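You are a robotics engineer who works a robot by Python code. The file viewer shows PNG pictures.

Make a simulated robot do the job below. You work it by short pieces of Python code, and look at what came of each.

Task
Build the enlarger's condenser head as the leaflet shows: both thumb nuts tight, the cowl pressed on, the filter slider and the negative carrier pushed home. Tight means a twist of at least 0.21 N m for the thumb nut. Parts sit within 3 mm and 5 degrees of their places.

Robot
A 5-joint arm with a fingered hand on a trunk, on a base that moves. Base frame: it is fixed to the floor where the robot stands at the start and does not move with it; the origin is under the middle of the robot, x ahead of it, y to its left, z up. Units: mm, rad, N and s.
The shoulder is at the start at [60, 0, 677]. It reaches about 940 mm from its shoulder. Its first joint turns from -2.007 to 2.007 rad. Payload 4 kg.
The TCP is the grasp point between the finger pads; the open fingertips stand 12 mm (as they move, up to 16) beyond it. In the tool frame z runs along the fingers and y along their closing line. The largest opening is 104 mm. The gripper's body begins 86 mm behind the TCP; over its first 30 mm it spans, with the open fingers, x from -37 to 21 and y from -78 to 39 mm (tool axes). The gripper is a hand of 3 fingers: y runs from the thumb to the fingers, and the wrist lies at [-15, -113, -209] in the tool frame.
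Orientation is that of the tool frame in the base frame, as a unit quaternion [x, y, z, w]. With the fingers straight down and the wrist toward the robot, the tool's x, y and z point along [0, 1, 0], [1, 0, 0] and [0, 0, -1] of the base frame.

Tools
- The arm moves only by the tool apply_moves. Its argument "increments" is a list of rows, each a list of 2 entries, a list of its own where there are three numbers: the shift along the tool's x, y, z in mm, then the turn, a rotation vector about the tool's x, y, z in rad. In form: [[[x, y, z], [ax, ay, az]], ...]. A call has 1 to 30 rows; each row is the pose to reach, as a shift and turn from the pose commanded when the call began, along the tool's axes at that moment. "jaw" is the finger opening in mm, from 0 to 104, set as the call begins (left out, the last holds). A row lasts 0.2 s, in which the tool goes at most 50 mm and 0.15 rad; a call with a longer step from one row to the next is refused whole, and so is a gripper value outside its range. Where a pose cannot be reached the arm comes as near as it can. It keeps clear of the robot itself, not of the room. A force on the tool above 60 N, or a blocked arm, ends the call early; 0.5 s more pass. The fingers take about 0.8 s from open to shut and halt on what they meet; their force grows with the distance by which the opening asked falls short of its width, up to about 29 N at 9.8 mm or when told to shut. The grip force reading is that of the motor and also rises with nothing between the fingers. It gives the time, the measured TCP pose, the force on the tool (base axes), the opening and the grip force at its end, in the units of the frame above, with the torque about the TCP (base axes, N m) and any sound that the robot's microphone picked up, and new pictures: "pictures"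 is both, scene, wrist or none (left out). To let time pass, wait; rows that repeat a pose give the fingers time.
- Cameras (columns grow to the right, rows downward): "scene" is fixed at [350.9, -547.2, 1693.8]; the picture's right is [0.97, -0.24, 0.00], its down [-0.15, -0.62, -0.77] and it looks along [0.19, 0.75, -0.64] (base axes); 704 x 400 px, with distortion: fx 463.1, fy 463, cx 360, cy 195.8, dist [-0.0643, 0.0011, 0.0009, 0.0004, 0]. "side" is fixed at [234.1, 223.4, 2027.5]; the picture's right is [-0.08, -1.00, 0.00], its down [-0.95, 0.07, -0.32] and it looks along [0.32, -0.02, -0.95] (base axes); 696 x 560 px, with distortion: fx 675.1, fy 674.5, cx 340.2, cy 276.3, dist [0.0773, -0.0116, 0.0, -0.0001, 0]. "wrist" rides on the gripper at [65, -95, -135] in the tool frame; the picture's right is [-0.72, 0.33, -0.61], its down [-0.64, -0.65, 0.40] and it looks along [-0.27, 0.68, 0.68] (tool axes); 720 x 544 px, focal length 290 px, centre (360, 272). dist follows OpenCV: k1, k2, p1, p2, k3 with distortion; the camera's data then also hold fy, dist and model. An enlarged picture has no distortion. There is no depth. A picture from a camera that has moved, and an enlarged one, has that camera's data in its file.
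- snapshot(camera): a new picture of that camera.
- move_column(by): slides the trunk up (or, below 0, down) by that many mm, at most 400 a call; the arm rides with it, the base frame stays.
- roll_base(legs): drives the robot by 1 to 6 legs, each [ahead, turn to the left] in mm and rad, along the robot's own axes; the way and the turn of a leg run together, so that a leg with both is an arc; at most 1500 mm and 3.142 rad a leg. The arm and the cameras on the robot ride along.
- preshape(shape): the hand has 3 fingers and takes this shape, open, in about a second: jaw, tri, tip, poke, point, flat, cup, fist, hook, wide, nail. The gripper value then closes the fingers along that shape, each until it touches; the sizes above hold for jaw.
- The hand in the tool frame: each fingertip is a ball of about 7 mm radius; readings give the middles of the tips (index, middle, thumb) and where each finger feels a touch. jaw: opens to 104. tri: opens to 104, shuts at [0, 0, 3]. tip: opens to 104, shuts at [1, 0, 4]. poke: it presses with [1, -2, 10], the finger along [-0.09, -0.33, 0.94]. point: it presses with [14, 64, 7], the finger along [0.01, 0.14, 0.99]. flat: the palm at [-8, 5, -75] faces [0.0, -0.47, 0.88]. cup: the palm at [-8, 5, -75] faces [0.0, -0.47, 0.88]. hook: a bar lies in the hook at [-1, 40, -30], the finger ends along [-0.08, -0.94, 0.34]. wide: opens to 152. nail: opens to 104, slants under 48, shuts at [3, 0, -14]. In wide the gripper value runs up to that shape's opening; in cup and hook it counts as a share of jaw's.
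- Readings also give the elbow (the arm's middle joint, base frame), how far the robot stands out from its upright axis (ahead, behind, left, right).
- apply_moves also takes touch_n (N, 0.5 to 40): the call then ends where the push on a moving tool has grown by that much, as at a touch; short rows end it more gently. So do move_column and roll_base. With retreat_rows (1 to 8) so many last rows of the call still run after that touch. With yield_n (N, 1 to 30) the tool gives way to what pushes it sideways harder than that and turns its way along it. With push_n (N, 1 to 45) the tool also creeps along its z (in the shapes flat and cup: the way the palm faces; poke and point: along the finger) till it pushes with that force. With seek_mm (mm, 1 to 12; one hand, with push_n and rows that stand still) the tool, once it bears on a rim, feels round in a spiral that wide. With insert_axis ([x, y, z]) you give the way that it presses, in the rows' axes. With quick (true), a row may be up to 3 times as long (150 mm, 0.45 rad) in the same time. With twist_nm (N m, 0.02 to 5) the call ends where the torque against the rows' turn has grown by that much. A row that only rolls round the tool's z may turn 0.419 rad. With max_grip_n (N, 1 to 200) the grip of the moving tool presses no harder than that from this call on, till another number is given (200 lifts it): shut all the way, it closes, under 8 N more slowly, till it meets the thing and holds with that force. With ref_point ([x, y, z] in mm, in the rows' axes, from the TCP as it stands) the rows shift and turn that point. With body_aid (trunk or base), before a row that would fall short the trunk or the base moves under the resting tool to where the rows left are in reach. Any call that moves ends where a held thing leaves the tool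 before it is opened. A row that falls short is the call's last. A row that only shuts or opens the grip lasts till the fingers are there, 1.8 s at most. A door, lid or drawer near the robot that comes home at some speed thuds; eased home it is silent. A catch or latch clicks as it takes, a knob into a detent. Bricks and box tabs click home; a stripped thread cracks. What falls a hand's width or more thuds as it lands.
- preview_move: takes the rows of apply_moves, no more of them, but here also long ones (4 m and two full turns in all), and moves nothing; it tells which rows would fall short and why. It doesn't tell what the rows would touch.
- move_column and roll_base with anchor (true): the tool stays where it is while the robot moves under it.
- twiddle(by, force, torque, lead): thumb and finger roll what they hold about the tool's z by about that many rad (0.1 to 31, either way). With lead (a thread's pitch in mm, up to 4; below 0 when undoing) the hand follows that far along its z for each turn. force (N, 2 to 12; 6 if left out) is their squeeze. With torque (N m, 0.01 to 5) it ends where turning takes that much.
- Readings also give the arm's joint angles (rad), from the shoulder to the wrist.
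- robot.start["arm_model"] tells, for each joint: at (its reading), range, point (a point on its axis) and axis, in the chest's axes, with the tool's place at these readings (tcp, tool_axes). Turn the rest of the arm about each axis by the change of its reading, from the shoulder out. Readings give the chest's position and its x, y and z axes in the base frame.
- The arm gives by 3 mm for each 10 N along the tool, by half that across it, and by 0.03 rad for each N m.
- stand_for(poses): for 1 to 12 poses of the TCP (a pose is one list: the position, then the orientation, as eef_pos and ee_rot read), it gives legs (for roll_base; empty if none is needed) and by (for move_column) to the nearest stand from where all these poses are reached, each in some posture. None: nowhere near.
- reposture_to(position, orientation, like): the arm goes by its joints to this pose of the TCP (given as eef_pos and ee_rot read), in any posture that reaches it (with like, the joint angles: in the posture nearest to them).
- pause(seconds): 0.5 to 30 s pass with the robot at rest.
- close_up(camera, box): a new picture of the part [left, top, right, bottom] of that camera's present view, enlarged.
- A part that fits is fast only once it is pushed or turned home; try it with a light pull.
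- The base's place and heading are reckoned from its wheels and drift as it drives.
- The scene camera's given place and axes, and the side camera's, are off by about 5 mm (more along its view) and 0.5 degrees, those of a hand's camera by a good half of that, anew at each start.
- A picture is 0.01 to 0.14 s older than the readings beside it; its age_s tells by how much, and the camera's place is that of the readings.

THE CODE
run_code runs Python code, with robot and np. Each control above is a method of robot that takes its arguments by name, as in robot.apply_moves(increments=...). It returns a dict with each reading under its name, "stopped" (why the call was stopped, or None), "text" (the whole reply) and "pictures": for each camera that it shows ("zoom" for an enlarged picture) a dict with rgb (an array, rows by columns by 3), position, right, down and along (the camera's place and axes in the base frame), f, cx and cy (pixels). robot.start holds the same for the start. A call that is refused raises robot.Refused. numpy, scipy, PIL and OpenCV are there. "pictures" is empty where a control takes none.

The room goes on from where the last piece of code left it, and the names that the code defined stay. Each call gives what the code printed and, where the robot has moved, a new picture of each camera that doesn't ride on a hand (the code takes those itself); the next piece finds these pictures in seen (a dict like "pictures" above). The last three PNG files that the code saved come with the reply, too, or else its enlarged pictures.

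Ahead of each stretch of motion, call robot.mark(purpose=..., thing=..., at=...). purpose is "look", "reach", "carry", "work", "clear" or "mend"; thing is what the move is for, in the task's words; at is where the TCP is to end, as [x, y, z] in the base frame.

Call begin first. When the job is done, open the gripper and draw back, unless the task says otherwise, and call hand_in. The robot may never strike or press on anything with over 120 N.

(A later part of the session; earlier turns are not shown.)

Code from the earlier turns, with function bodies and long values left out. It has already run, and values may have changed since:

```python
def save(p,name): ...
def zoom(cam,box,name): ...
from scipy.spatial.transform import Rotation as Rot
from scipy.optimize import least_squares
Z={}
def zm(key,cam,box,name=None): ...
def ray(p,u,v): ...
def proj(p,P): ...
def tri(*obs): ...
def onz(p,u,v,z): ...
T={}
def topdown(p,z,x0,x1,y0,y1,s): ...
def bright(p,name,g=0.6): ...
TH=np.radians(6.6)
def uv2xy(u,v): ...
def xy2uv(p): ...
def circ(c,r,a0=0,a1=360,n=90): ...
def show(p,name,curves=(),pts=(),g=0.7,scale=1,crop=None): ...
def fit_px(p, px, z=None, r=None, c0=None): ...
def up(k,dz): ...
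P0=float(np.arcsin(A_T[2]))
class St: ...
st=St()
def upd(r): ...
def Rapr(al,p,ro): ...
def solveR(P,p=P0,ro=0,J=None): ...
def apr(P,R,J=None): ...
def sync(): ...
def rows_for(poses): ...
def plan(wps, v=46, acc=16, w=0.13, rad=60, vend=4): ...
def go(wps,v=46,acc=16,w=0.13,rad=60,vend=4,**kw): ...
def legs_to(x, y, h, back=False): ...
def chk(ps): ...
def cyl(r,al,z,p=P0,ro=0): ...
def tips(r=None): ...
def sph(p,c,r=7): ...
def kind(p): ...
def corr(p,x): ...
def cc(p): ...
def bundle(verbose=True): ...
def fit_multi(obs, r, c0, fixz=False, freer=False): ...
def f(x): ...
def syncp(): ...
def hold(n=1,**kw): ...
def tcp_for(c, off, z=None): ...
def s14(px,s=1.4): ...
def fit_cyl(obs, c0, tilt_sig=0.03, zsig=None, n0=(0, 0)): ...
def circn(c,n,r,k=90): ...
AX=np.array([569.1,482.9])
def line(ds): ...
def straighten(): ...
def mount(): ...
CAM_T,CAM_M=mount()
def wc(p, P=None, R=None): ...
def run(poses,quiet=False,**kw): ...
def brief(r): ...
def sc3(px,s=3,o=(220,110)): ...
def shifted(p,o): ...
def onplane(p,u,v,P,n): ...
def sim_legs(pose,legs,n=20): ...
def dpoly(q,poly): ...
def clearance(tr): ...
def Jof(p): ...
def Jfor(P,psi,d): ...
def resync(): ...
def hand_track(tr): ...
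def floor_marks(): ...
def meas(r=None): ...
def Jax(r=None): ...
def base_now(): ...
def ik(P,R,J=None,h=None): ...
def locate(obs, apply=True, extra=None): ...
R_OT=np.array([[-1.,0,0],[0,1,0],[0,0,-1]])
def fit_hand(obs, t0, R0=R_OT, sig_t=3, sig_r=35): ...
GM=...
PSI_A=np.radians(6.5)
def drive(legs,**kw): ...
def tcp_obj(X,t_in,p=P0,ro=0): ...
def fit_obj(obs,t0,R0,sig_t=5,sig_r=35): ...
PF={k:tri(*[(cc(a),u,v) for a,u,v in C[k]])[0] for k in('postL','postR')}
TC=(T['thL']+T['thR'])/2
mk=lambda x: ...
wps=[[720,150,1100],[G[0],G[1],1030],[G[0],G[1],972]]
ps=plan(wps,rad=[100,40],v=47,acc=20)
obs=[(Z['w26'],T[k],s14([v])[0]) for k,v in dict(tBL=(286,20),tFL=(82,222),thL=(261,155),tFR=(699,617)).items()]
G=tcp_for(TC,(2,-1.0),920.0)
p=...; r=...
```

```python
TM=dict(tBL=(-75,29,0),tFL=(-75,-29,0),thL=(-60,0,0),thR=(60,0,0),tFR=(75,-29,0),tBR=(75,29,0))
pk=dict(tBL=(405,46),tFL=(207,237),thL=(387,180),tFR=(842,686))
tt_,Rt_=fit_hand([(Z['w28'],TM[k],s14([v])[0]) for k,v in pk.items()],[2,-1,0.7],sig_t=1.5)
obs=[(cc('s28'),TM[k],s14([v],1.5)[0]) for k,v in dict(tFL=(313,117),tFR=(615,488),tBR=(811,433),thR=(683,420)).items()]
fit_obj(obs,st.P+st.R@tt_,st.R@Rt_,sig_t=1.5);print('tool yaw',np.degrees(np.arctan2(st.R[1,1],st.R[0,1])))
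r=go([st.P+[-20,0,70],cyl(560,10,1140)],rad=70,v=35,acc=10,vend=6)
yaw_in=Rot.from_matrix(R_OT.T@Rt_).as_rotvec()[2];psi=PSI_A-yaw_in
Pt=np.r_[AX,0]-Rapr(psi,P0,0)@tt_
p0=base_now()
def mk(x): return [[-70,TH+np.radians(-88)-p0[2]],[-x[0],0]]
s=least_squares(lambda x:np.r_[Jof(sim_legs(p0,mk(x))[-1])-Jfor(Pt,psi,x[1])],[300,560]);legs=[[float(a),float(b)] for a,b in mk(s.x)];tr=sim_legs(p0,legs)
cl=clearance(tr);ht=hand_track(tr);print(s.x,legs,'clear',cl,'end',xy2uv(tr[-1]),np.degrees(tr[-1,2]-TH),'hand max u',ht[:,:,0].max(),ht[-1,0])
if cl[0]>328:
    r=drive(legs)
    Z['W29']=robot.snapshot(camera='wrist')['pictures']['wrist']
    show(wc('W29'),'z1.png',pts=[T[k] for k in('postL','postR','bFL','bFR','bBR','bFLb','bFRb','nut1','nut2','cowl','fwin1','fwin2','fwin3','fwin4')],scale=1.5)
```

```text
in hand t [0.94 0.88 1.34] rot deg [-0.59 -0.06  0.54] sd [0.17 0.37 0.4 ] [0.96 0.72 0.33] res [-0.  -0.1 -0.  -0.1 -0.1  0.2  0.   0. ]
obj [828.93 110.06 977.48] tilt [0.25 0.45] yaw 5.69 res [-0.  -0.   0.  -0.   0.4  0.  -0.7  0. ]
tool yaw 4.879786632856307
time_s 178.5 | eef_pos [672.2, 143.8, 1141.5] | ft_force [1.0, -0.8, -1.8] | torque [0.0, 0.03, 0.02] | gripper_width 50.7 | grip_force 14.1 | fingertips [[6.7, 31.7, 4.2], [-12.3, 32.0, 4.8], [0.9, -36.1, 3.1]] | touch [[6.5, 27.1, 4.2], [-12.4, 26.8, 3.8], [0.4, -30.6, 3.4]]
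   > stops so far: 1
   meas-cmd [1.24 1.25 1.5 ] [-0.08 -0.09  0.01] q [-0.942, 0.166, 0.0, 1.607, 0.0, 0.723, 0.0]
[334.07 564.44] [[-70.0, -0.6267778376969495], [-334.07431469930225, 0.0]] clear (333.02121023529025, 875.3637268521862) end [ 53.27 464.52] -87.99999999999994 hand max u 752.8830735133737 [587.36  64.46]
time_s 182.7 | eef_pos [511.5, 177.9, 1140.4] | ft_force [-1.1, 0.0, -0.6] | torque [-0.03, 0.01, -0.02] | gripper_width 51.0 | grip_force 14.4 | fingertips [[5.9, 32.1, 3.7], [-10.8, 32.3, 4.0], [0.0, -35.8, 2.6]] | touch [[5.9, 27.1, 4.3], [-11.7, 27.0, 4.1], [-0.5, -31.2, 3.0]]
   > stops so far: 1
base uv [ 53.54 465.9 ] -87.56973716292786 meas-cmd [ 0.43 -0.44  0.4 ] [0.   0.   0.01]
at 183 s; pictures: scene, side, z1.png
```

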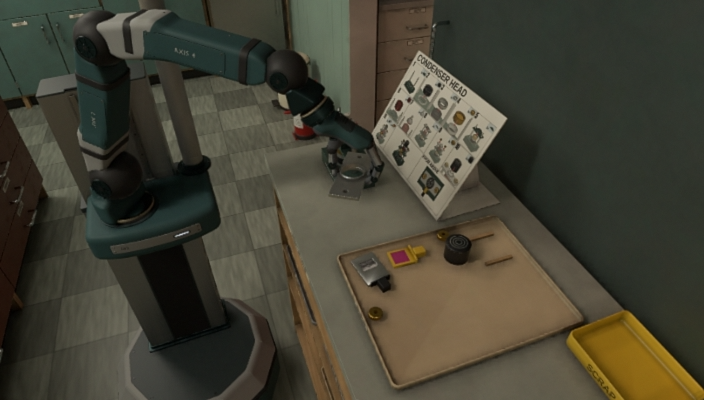

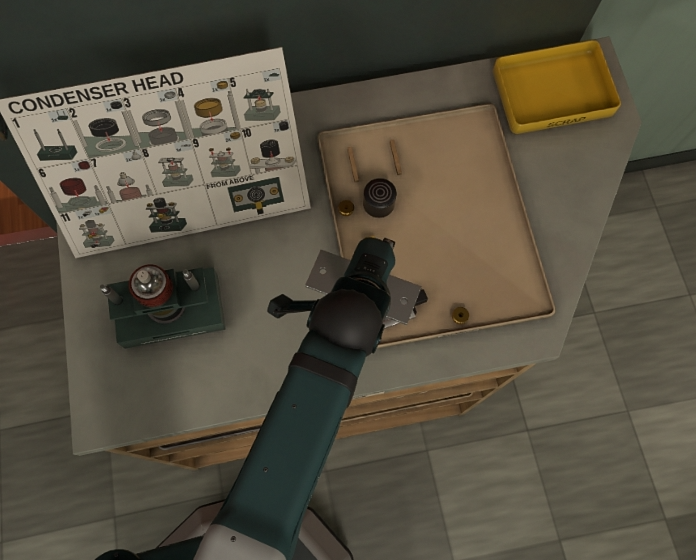

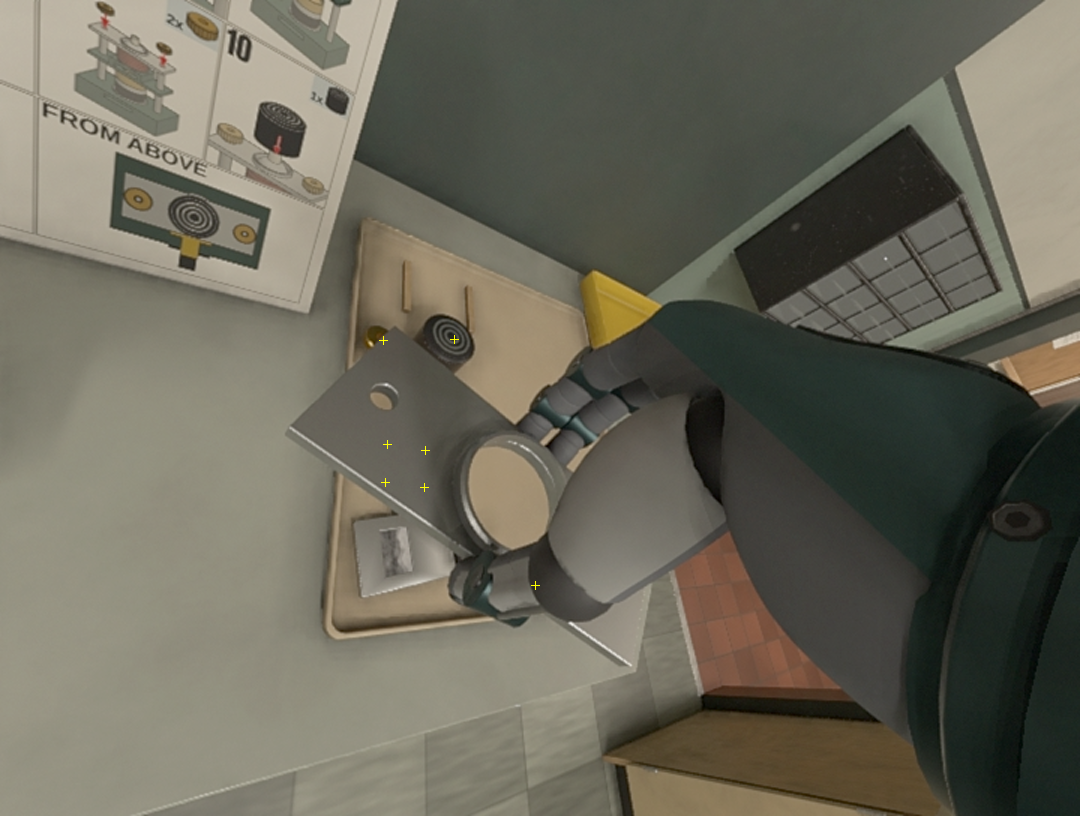

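```python
print('cupboard corner',xy2uv(onz(wc('W29'),605/1.5,759/1.5,0)))
robot.mark(purpose='carry',thing='top plate',at=[569,483,1065])
P,R=tcp_obj(np.r_[AX+[0,4],1117],tt_)
r=go([[560,360,1140],P+[0,0,18],P],v=40,acc=10,rad=[100,15],vend=3,pictures='wrist')
p=zm('w30','wrist',[130,200,450,470]);show(wc(p),'z1.png',pts=[T[k] for k in('postL','postR','bFL','bFR','bBR','bFLb','bFRb')],scale=1.4)
p=zm('s30','scene',[290,80,406,150]);show(p,'z2.png',scale=3,crop=(200,40,480,320))
p=zm('d30','side',[110,235,226,330]);show(p,'z3.png',scale=1.4)
```

```text
cupboard corner [  43.93 -984.19]
time_s 185.6 | eef_pos [559.9, 496.0, 1119.0] | ft_force [0.2, -0.4, -0.7] | torque [-0.04, 0.01, 0.02] | gripper_width 50.6 | grip_force 14.5 | fingertips [[5.9, 32.1, 3.7], [-10.8, 33.6, 4.4], [-0.5, -35.6, 3.4]] | touch [[5.8, 27.9, 3.6], [-10.8, 28.1, 4.0], [-0.1, -30.6, 3.2]]
   > stops so far: 1
   meas-cmd [ 0.8  -0.35  0.66] [-0.09  0.24  0.2 ] q [-1.522, 0.188, 0.0, 1.641, 0.0, 0.67, -0.002]
at 186 s; pictures: scene, side, z1.png, z2.png, z3.png
```

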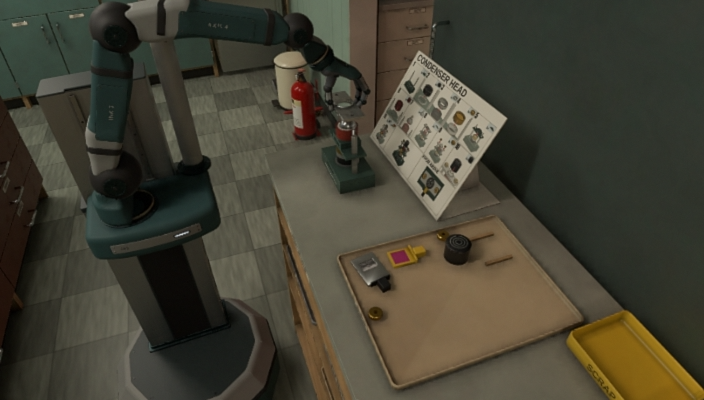

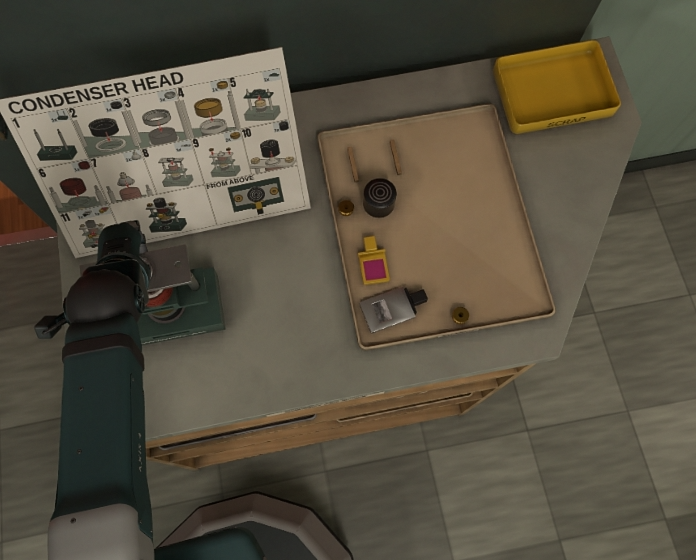

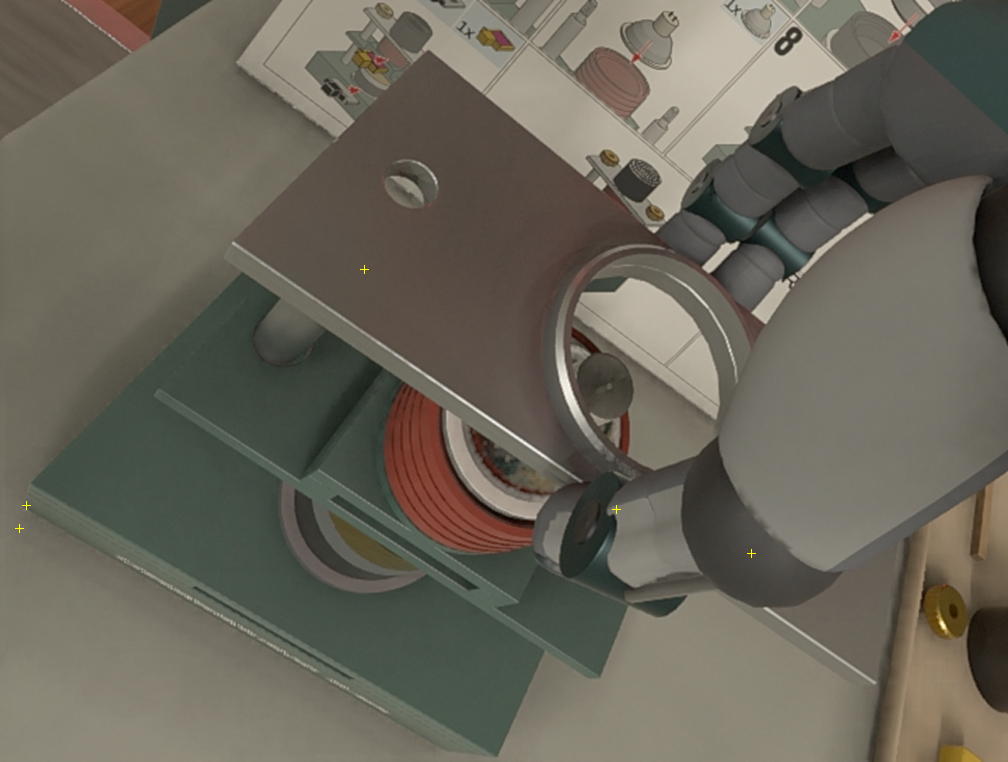

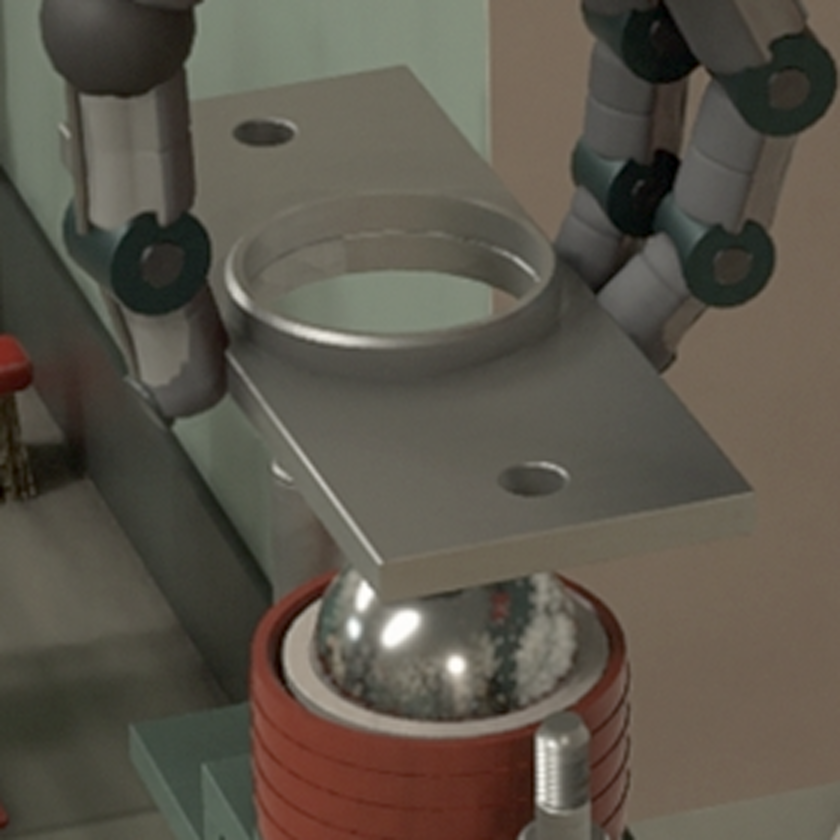

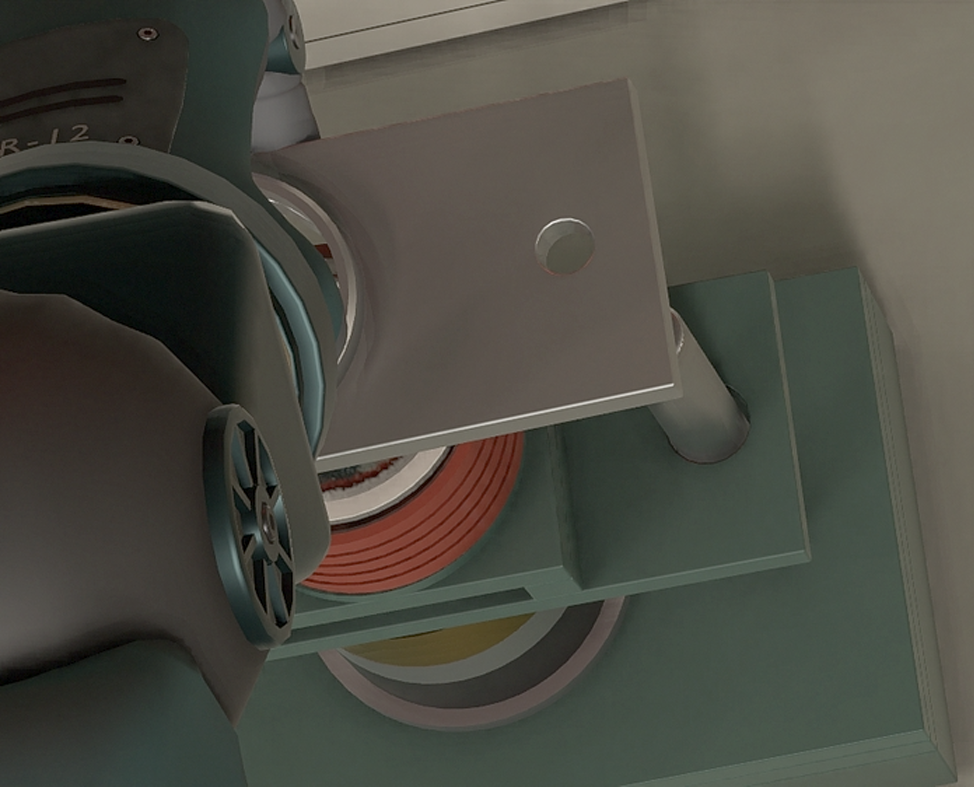

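```python
PF['postL']=tri((cc('d17'),*s14([(63,247)])[0]),(cc('s26'),*sc3([(309,231)],3,(200,80))[0]))[0]
PF['postR']=tri((cc('d17'),*s14([(622,146)])[0]),(cc('s25'),*sc3([(562,603)],3,(200,80))[0]))[0];print(PF)
o=(200,40)
obs=[(cc('d30'),TM[k],s14([v])[0]) for k,v in dict(tBR=(628,78),tFR=(674,384),thR=(564,246)).items()]
obs+=[(cc('s30'),TM[k],sc3([v],3,o)[0]) for k,v in dict(tFR=(382,565),tBR=(752,490),thR=(534,479),thL=(266,131),tBL=(406,64)).items()]
t,Ro=fit_obj(obs,st.P+st.R@tt_,st.R@Rt_)
print('need L',PF['postL']-(t+Ro@TM['thL']),'R',PF['postR']-(t+Ro@TM['thR']))
GA=(np.array([569.0,482.9,1007.4]),Rot.from_euler('z',np.radians(6.3)-np.pi/2).as_matrix())
for k in GM: T['A'+k]=GA[0]+GA[1]@np.array(GM[k],float)
obs=[(Z['w30'],T[k],s14([v])[0]) for k,v in dict(bFL=(32,485),bFR=(497,755),AgNR=(160,389),AgFR=(600,675),AgbNR=(319,469),AgbFR=(519,603),nut1=(955,610)).items()]
locate(obs)
tt_,Rt_=fit_hand([(Z['w30'],TM[k],s14([v])[0]) for k,v in dict(tBL=(428,50),tFL=(233,242),thL=(412,184),tFR=(875,681)).items()],[1,0,1],sig_t=1.0)
t2,R2=st.P+st.R@tt_,st.R@Rt_
print('wrist: need L',T['postL']-(t2+R2@TM['thL']),'R',T['postR']-(t2+R2@TM['thR']))
```

```text
{'postL': array([ 562.12,  541.79, 1080.16]), 'postR': array([ 575.6 ,  422.49, 1080.5 ])}
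obj [ 564.07  484.03 1119.48] tilt [0.32 1.22] yaw 7.59 res [-0.1 -0.5  0.   0.5 -0.   0.2 -0.1 -0.4  1.   0.2  0.1  0.  -0.2  0.2  0.1 -0.2]
need L [  5.98  -1.7  -38.1 ] R [  3.6   -2.08 -40.19]
locate [-5.21 -2.62  0.83 -2.46 -1.58  3.89] res mm [ 1.1 -0.8  1.   0.6 -0.7  0.1  0.1  0.8 -0.7 -0.1 -0.1 -0.3 -0.1 -0.1]
G yaw deg -1.0111706673277938 t [-5.45 -2.8   0.  ] tool yaw 6.444229025942437 base uv [ 47.44 463.71]
in hand t [0.96 1.11 1.58] rot deg [-1.18 -0.67  1.16] sd [0.17 0.34 0.38] [0.94 0.68 0.31] res [-0.  -0.2  0.   0.  -0.   0.1  0.   0.1]
wrist: need L [  5.56  -1.58 -37.61] R [  3.39  -1.75 -39.01]
at 186 s; pictures: none, as the robot has not moved
```

```python
ro=np.radians(1.3)
cen=(T['postL']+T['postR'])/2+[0.2,-0.1,0]
P1,R1=tcp_obj(np.r_[cen[:2],t2[2]],tt_,P0,ro);Rn=R1@Rt_;print(P1-st.P,'yaw',np.degrees(np.arctan2(Rn[1,1],Rn[0,1])),'tilt',np.degrees(Rn[:2,2]))
ps=[];Ps=st.P.copy()
for f,z in [(.5,4),(1,9),(1,14),(1,19),(1,24),(1,28),(1,31),(1,34),(1,37),(1,40),(1,44),(1,48),(1,51),(1,53.5),(1,56),(1,58),(1,60)]:
    P=Ps+(P1-Ps)*f-[0,0,z];ps.append((P,solveR(P,P0,ro*f)))
r=run(ps,touch_n=4,pictures='wrist');print('went',Ps[2]-st.P[2])
p=zm('w31','wrist',[130,200,450,470]);show(p,'z1.png',scale=1.4)
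p=zm('s31','scene',[290,90,406,160]);show(p,'z2.png',scale=3,crop=(200,60,480,340))
p=zm('d31','side',[110,235,226,330]);show(p,'z3.png',scale=1.4)
```

```text
[ 4.65 -1.76 -0.01] yaw 6.066409871942517 tilt [ 1.18 -0.  ]
stopped stopped in row 15: the force on the tool changed by as much as was asked; the commanded pose now lies on the row's line, as far along as the tool got | time_s 189.0 | eef_pos [564.1, 495.1, 1070.5] | ft_force [-0.9, 0.1, -1.1] | torque [0.03, -0.01, 0.02] | gripper_width 50.6 | grip_force 13.3 | fingertips [[5.9, 32.1, 3.7], [-10.8, 33.6, 4.4], [-0.5, -35.6, 3.4]] | touch [[5.8, 27.8, 4.1], [-11.5, 28.1, 3.3], [-0.3, -29.6, 3.7]]
   > stops so far: 1
   meas-cmd [0. 0. 0.] [-0.13 -0.05  0.01] q [-1.518, 0.23, 0.0, 1.728, 0.0, 0.536, 0.021]
went 48.66305160503134
at 189 s; pictures: scene, side, z1.png, z2.png, z3.png
```

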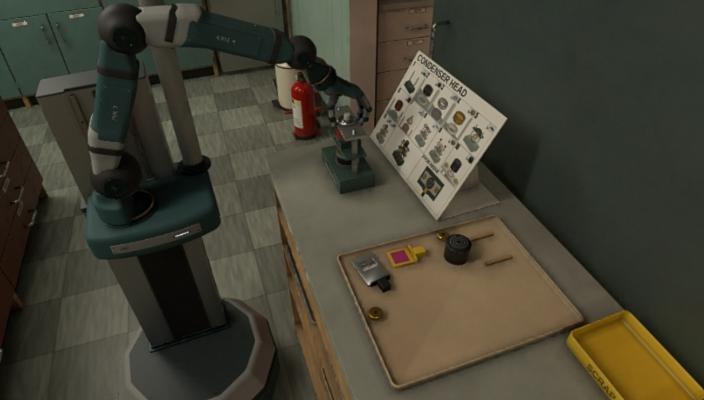

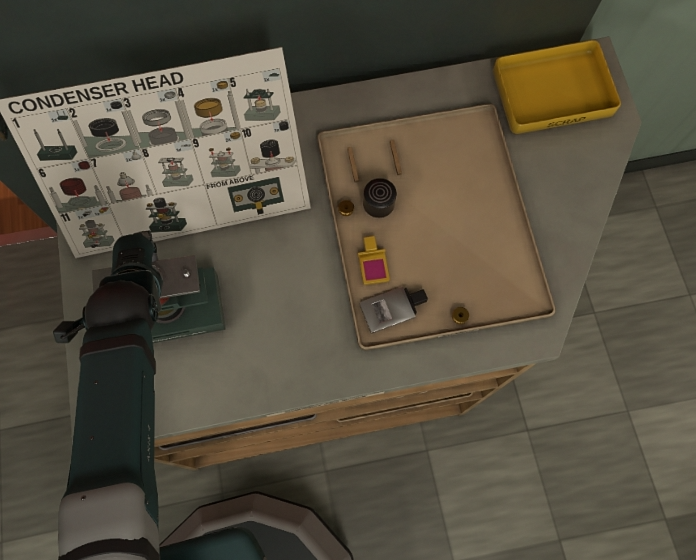

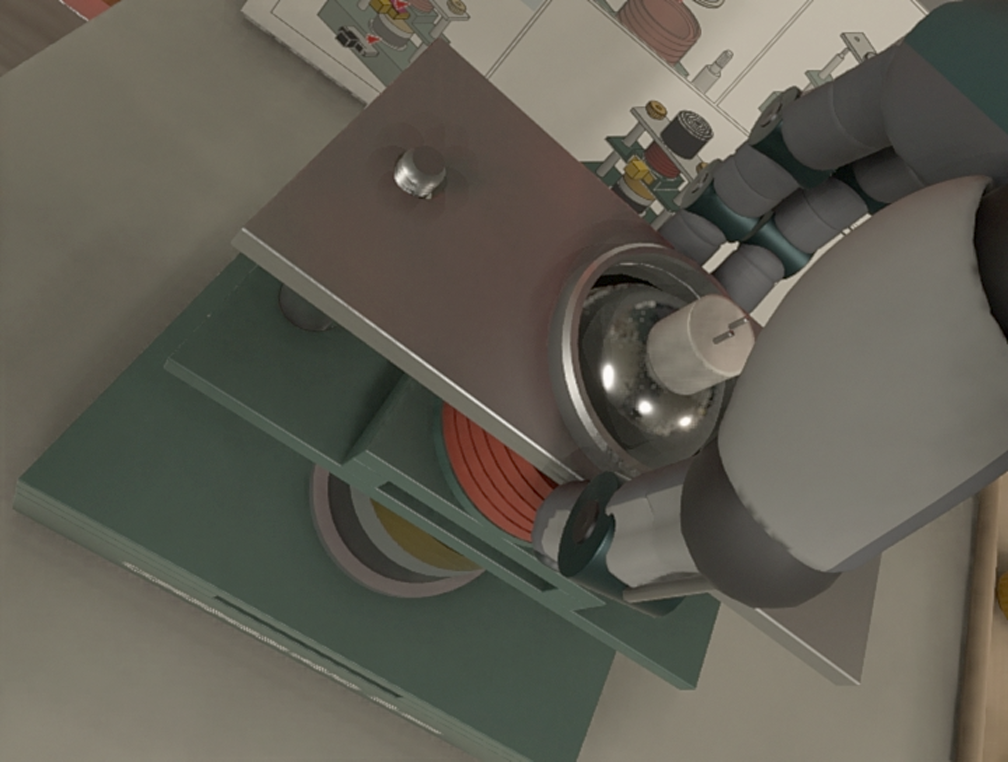

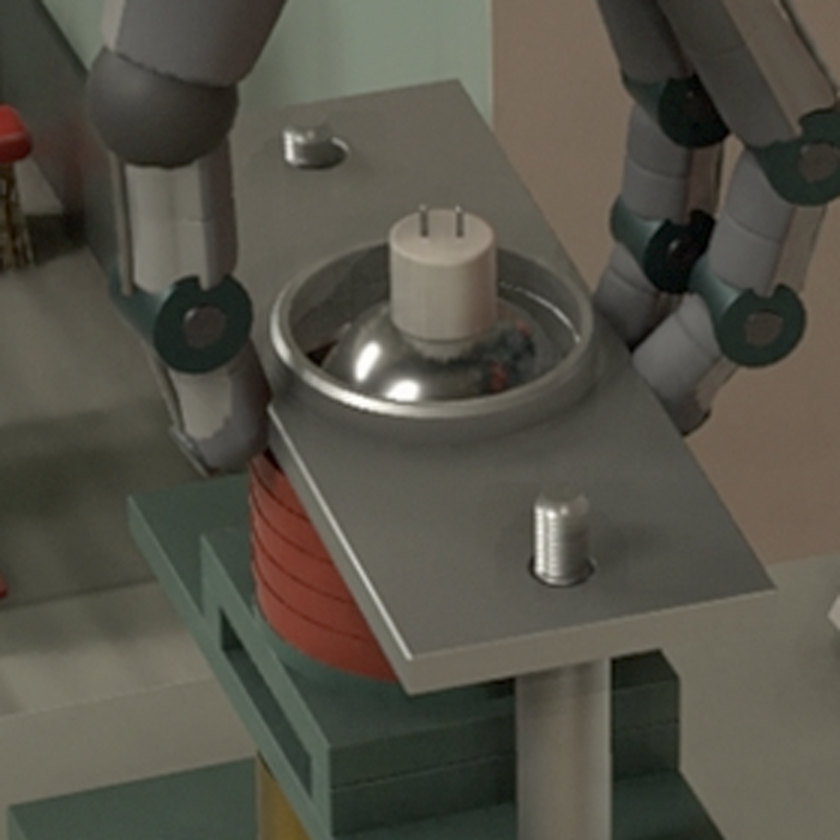

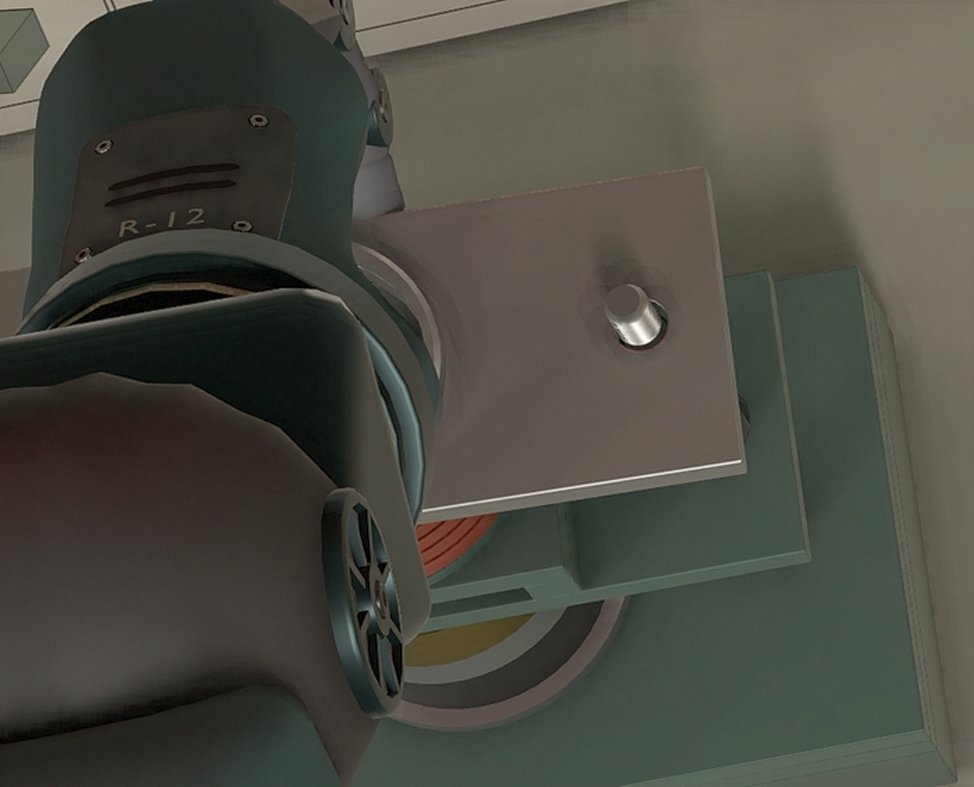

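```python
ps=[];Ps=st.P.copy()
for f,z in [(.5,0.5),(1,1.5),(1,3),(1,4.5),(1,6),(1,7.5),(1,9),(1,10.5)]:
    P=Ps+np.array([-0.5,0,0])*f-[0,0,z];ps.append((P,solveR(P,P0,ro*(1-0.75*f))))
r=run(ps,touch_n=6,pictures='wrist');print('went',Ps[2]-st.P[2])
p=zm('w32','wrist',[130,200,450,470]);show(p,'z1.png',scale=1.4)
p=zm('s32','scene',[290,90,406,160]);show(p,'z2.png',scale=3,crop=(200,60,480,340))
```

```text
stopped stopped in row 7: the force on the tool changed by as much as was asked; the commanded pose now lies on the row's line, as far along as the tool got | time_s 191.0 | eef_pos [564.8, 493.7, 1068.1] | ft_force [-0.1, -0.3, 1.4] | torque [0.0, -0.03, 0.02] | gripper_width 50.6 | grip_force 14.1 | fingertips [[5.9, 32.1, 3.7], [-10.8, 33.6, 4.4], [-0.5, -35.6, 3.4]] | touch [[6.4, 27.4, 4.2], [-10.5, 28.0, 3.7], [-0.1, -30.2, 2.8]]
   > stops so far: 1
   meas-cmd [0. 0. 0.] [ 0.06 -0.25 -0.26] q [-1.517, 0.23, 0.0, 1.738, 0.0, 0.522, 0.009]
went 2.400000000000091
at 191 s; pictures: scene, side, z1.png, z2.png
```

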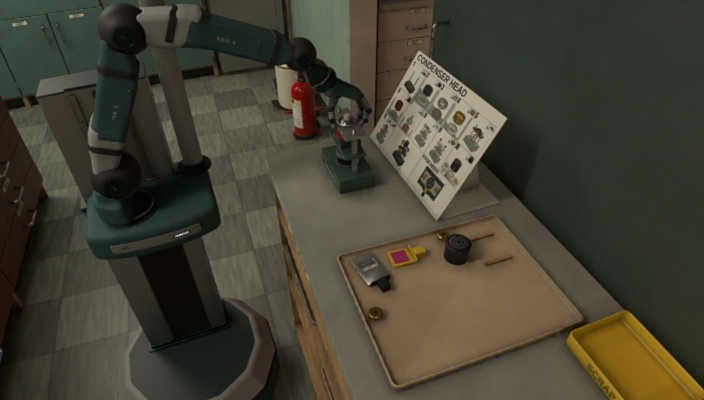

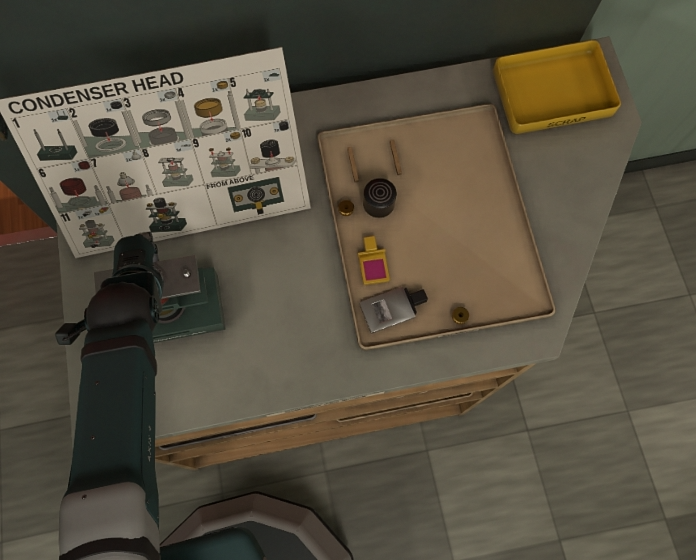

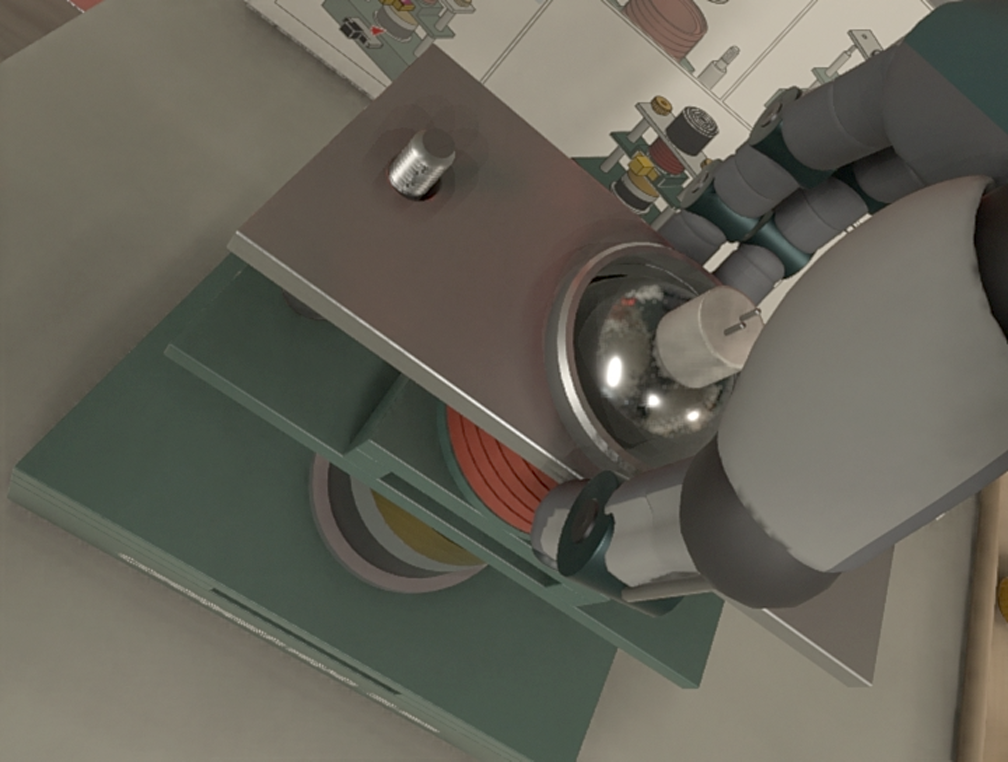

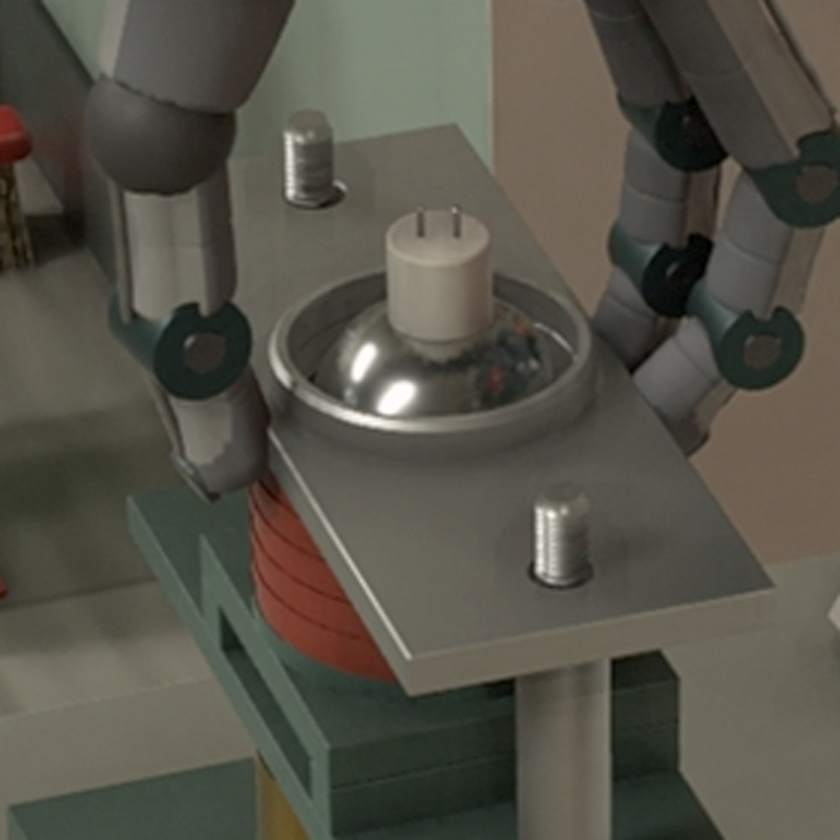

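```python
robot.mark(purpose='clear',thing='top plate',at=[st.P[0],st.P[1],1130])
r=hold(1,jaw=72,quiet=True)
r=go([st.P+[0,0,62],[565,400,1130]],rad=25,v=35,acc=12,vend=10,quiet=True)
robot.mark(purpose='reach',thing='thumb nut',at=[float(T['nut1'][0]),float(T['nut1'][1]),918])
r=upd(robot.preshape(shape='tip'));brief(r)
G=tcp_for(T['nut1'],(1,0),918)
wps=[[G[0]-20,G[1]+20,1060],[G[0],G[1],1020],[G[0],G[1],965]]
ps=plan(wps,rad=[80,30],v=47,acc=16); chk(ps)
R=solveR(G);print('cowl in tool',R.T@(T['cowl']-G),'leaflet corner',R.T@(np.array([741,233,902])-G),R.T@(np.array([890,256,1165])-G), 'cam',G+R@CAM_T)
p=zm('s33','scene',[290,90,406,160]);show(p,'z2.png',scale=3,crop=(200,60,480,340))
p=zm('n1','scene',[410,215,480,260]);show(p,'z1.png')
```

```text
time_s 194.7 | eef_pos [562.6, 411.7, 1127.6] | ft_force [0.4, 0.9, -1.0] | torque [0.01, 0.01, -0.01] | gripper_width 98.5 | grip_force 0.1 | fingertips [[0.0, 59.2, 1.6], [-9.6, -4.1, -43.3], [-0.5, -58.9, 1.8]]
   > stops so far: 1
n 12 qmin [-1.36  0.19  0.76  0.68  0.  ] qmax [-1.08  0.96  1.62  0.83  0.  ] True
cowl in tool [-53.06  28.27 -32.42] leaflet corner [ 63.09 -13.11  16.  ] [ 133.75  120.07 -247.  ] cam [ 664.51  260.77 1053.38]
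at 195 s; pictures: scene, side, z2.png, z1.png
```

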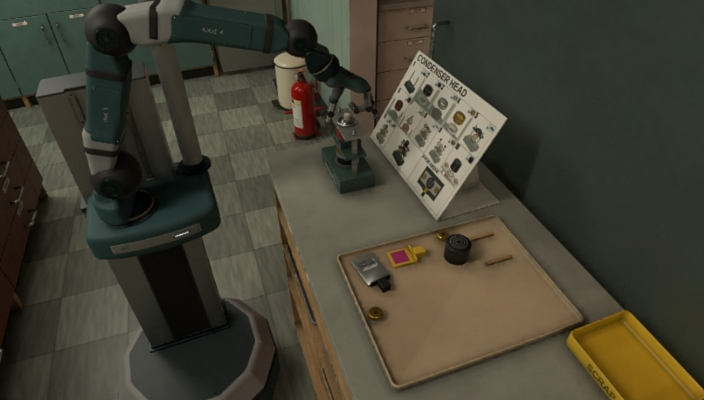

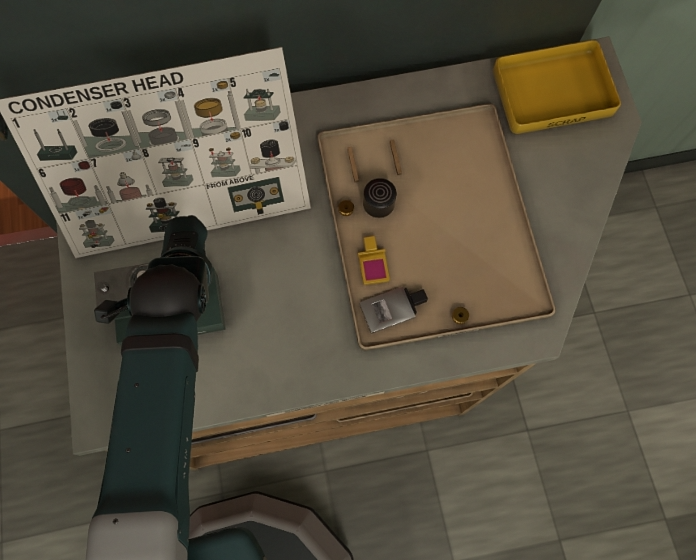

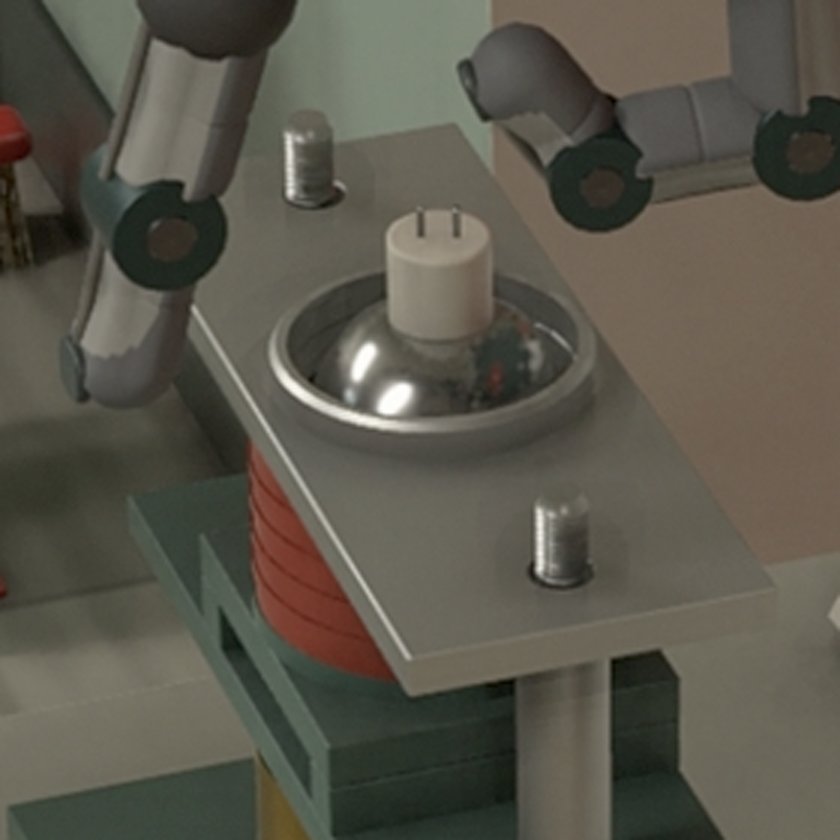

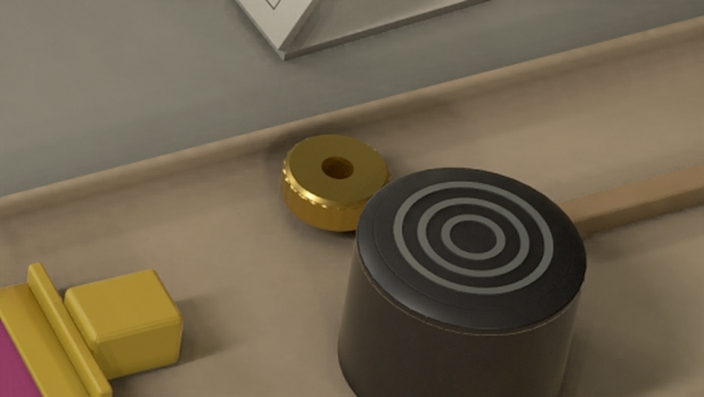

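```python
rim=[onz(cc('t1_sd'),*uv,912.5) for uv in [(62,300),(86,430),(108,555)]];print(rim)
for op in (38,34):
    th=G+R@[0,-op/2-7.5,2];d_=(rim[2]-rim[0]);d_/=np.linalg.norm(d_);q=th-rim[0];print(op,th,'to rim line',np.linalg.norm(q-d_*(q@d_)))
nb=tri((cc('n1'),335,231),(cc('t1_sd'),170,511));print('head bottom edge',onplane(cc('n1'),333,231,T['nut1']-14.8*np.array([0.45,0.89,0]),np.array([0.45,0.89,0])))
r=run(ps,jaw=38,pictures='wrist')
p=zm('w34','wrist',[230,280,410,430]);show(wc(p),'z1.png',[circ(T['nut1'],14.8,n=30),circ(T['cowl'],29,n=40)],scale=1.4)
p=zm('s34','scene',[395,190,511,260]);show(cc(p),'z2.png',[sph(cc(p),c) for c in tips()],scale=1.5)
```

```text
[array([794.65, 199.34, 912.5 ]), array([748.1 , 195.12, 912.5 ]), array([704.4 , 191.49, 912.5 ])]
38 [707.63 177.81 916.  ] to rim line 14.346496950467186
34 [709.52 177.15 916.  ] to rim line 15.141310104534805
head bottom edge [727.55 156.26 910.24]
time_s 197.4 | eef_pos [734.2, 184.3, 961.0] | ft_force [0.4, 0.7, -0.4] | torque [0.04, 0.0, 0.01] | gripper_width 36.1 | grip_force 0.1 | fingertips [[0.4, 25.7, 4.1], [-9.3, -4.3, -46.9], [0.1, -27.3, 2.7]]
   > stops so far: 1
   meas-cmd [-0.77 -0.58 -4.  ] [ 0.16 -0.03 -0.23] q [-1.079, 0.96, 0.0, 0.853, 0.0, 0.681, 0.005]
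at 197 s; pictures: scene, side, z1.png, z2.png
```

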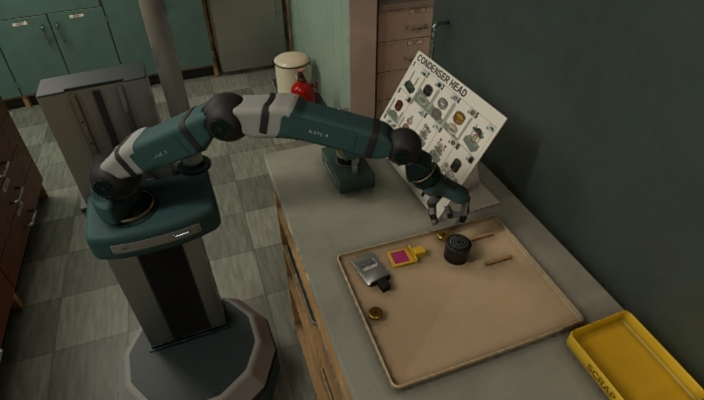

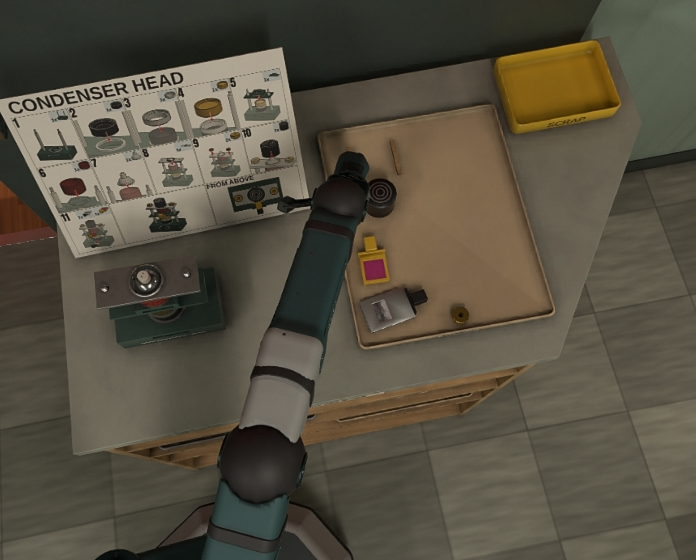

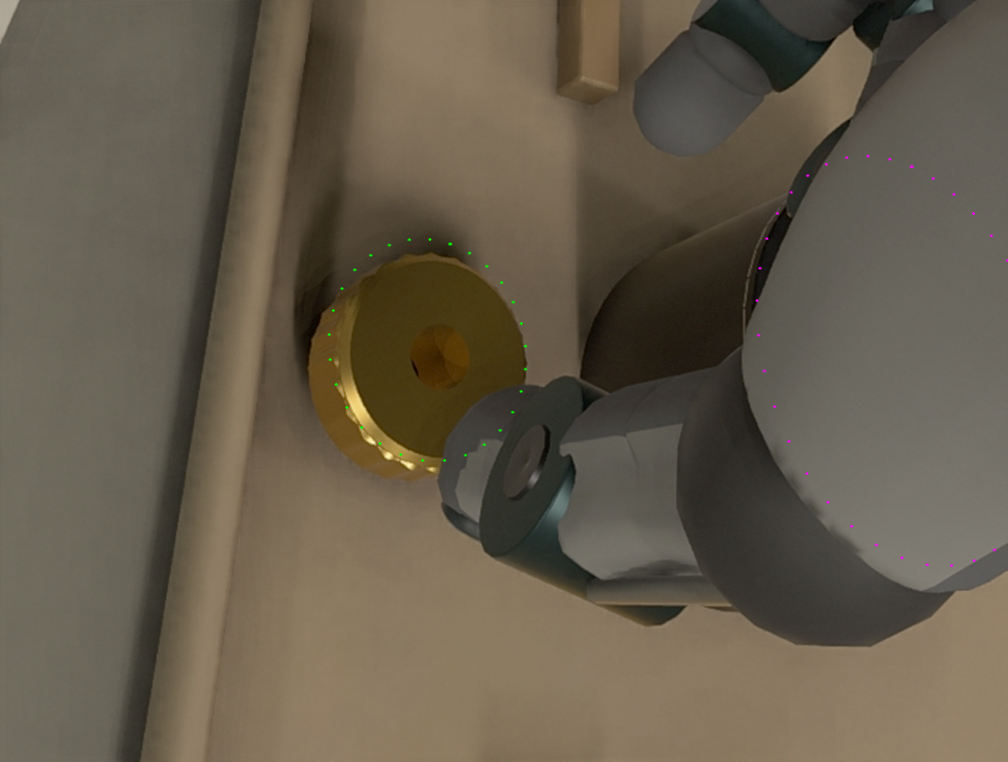

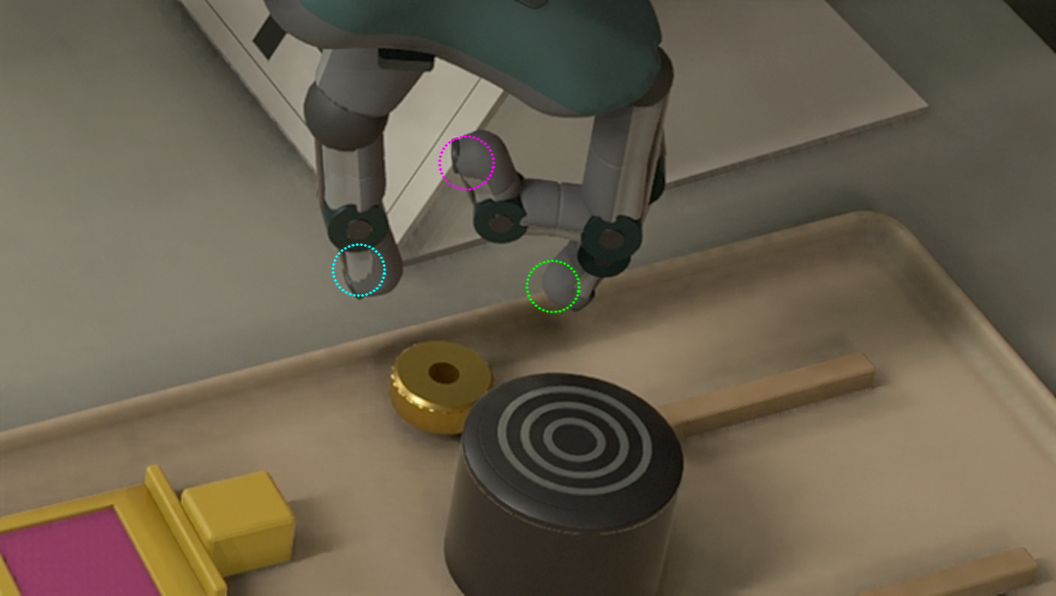

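```python
st.P=st.P.copy();st.P[2]=961.7
w=wc('w34');c=onz(w,*s14([(440,356)])[0],920.3);print(c-T['nut1'])
print(fit_px(w,s14([(435,258),(350,345),(525,350),(425,457),(385,278),(490,285)]),z=920.3))
G=tcp_for(c,(0.2,-0.8),919.0)
D=G-st.P
r=run(line([D*[f,f,g] for f,g in ((.6,.09),(1,.2),(1,.32),(1,.44),(1,.56),(1,.68),(1,.78),(1,.87),(1,.95),(1,1))]),touch_n=3)
if not r['stopped']: r=hold(2,jaw=0,max_grip_n=10,pictures='wrist')
p=zm('w35','wrist',[270,265,410,385]);show(wc(p),'z1.png',[circ(c,14.8,n=30)],scale=1.4)
p=zm('s35','scene',[395,200,511,270]);show(cc(p),'z2.png',scale=1.5)
```

```text
[-2.19  0.14  0.14]
(array([730.74, 169.97, 920.3 ]), np.float64(13.027116108382176), np.float64(0.2699123393885472))
time_s 199.7 | eef_pos [733.2, 185.0, 920.8] | ft_force [-0.1, 0.2, -0.1] | torque [0.0, -0.02, -0.02] | gripper_width 36.1 | grip_force 0.0 | fingertips [[0.4, 25.7, 4.1], [-9.3, -4.3, -46.9], [0.1, -27.3, 2.7]]
   > stops so far: 1
   meas-cmd [-0.58 -0.5   1.8 ] [ 0.16 -0.03 -0.24] q [-1.079, 0.988, 0.0, 0.923, 0.0, 0.583, 0.005]
time_s 201.2 | eef_pos [733.6, 185.0, 920.6] | ft_force [-0.4, 0.2, 0.7] | mean force [-0.19, 0.13, 0.04] | torque [-0.01, -0.01, 0.0] | gripper_width 24.5 | grip_force 4.9 | fingertips [[1.0, 20.5, 4.2], [-9.1, -3.9, -53.2], [-0.6, -17.9, 3.2]] | touch [[1.0, 14.9, 3.3], None, [-1.0, -12.2, 3.4]]
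   > stops so far: 1
   meas-cmd [-0.18 -0.51  1.6 ] [ 0.23 -0.12 -0.24] q [-1.079, 0.988, 0.0, 0.922, 0.0, 0.585, 0.005]
at 201 s; pictures: scene, side, z1.png, z2.png
```

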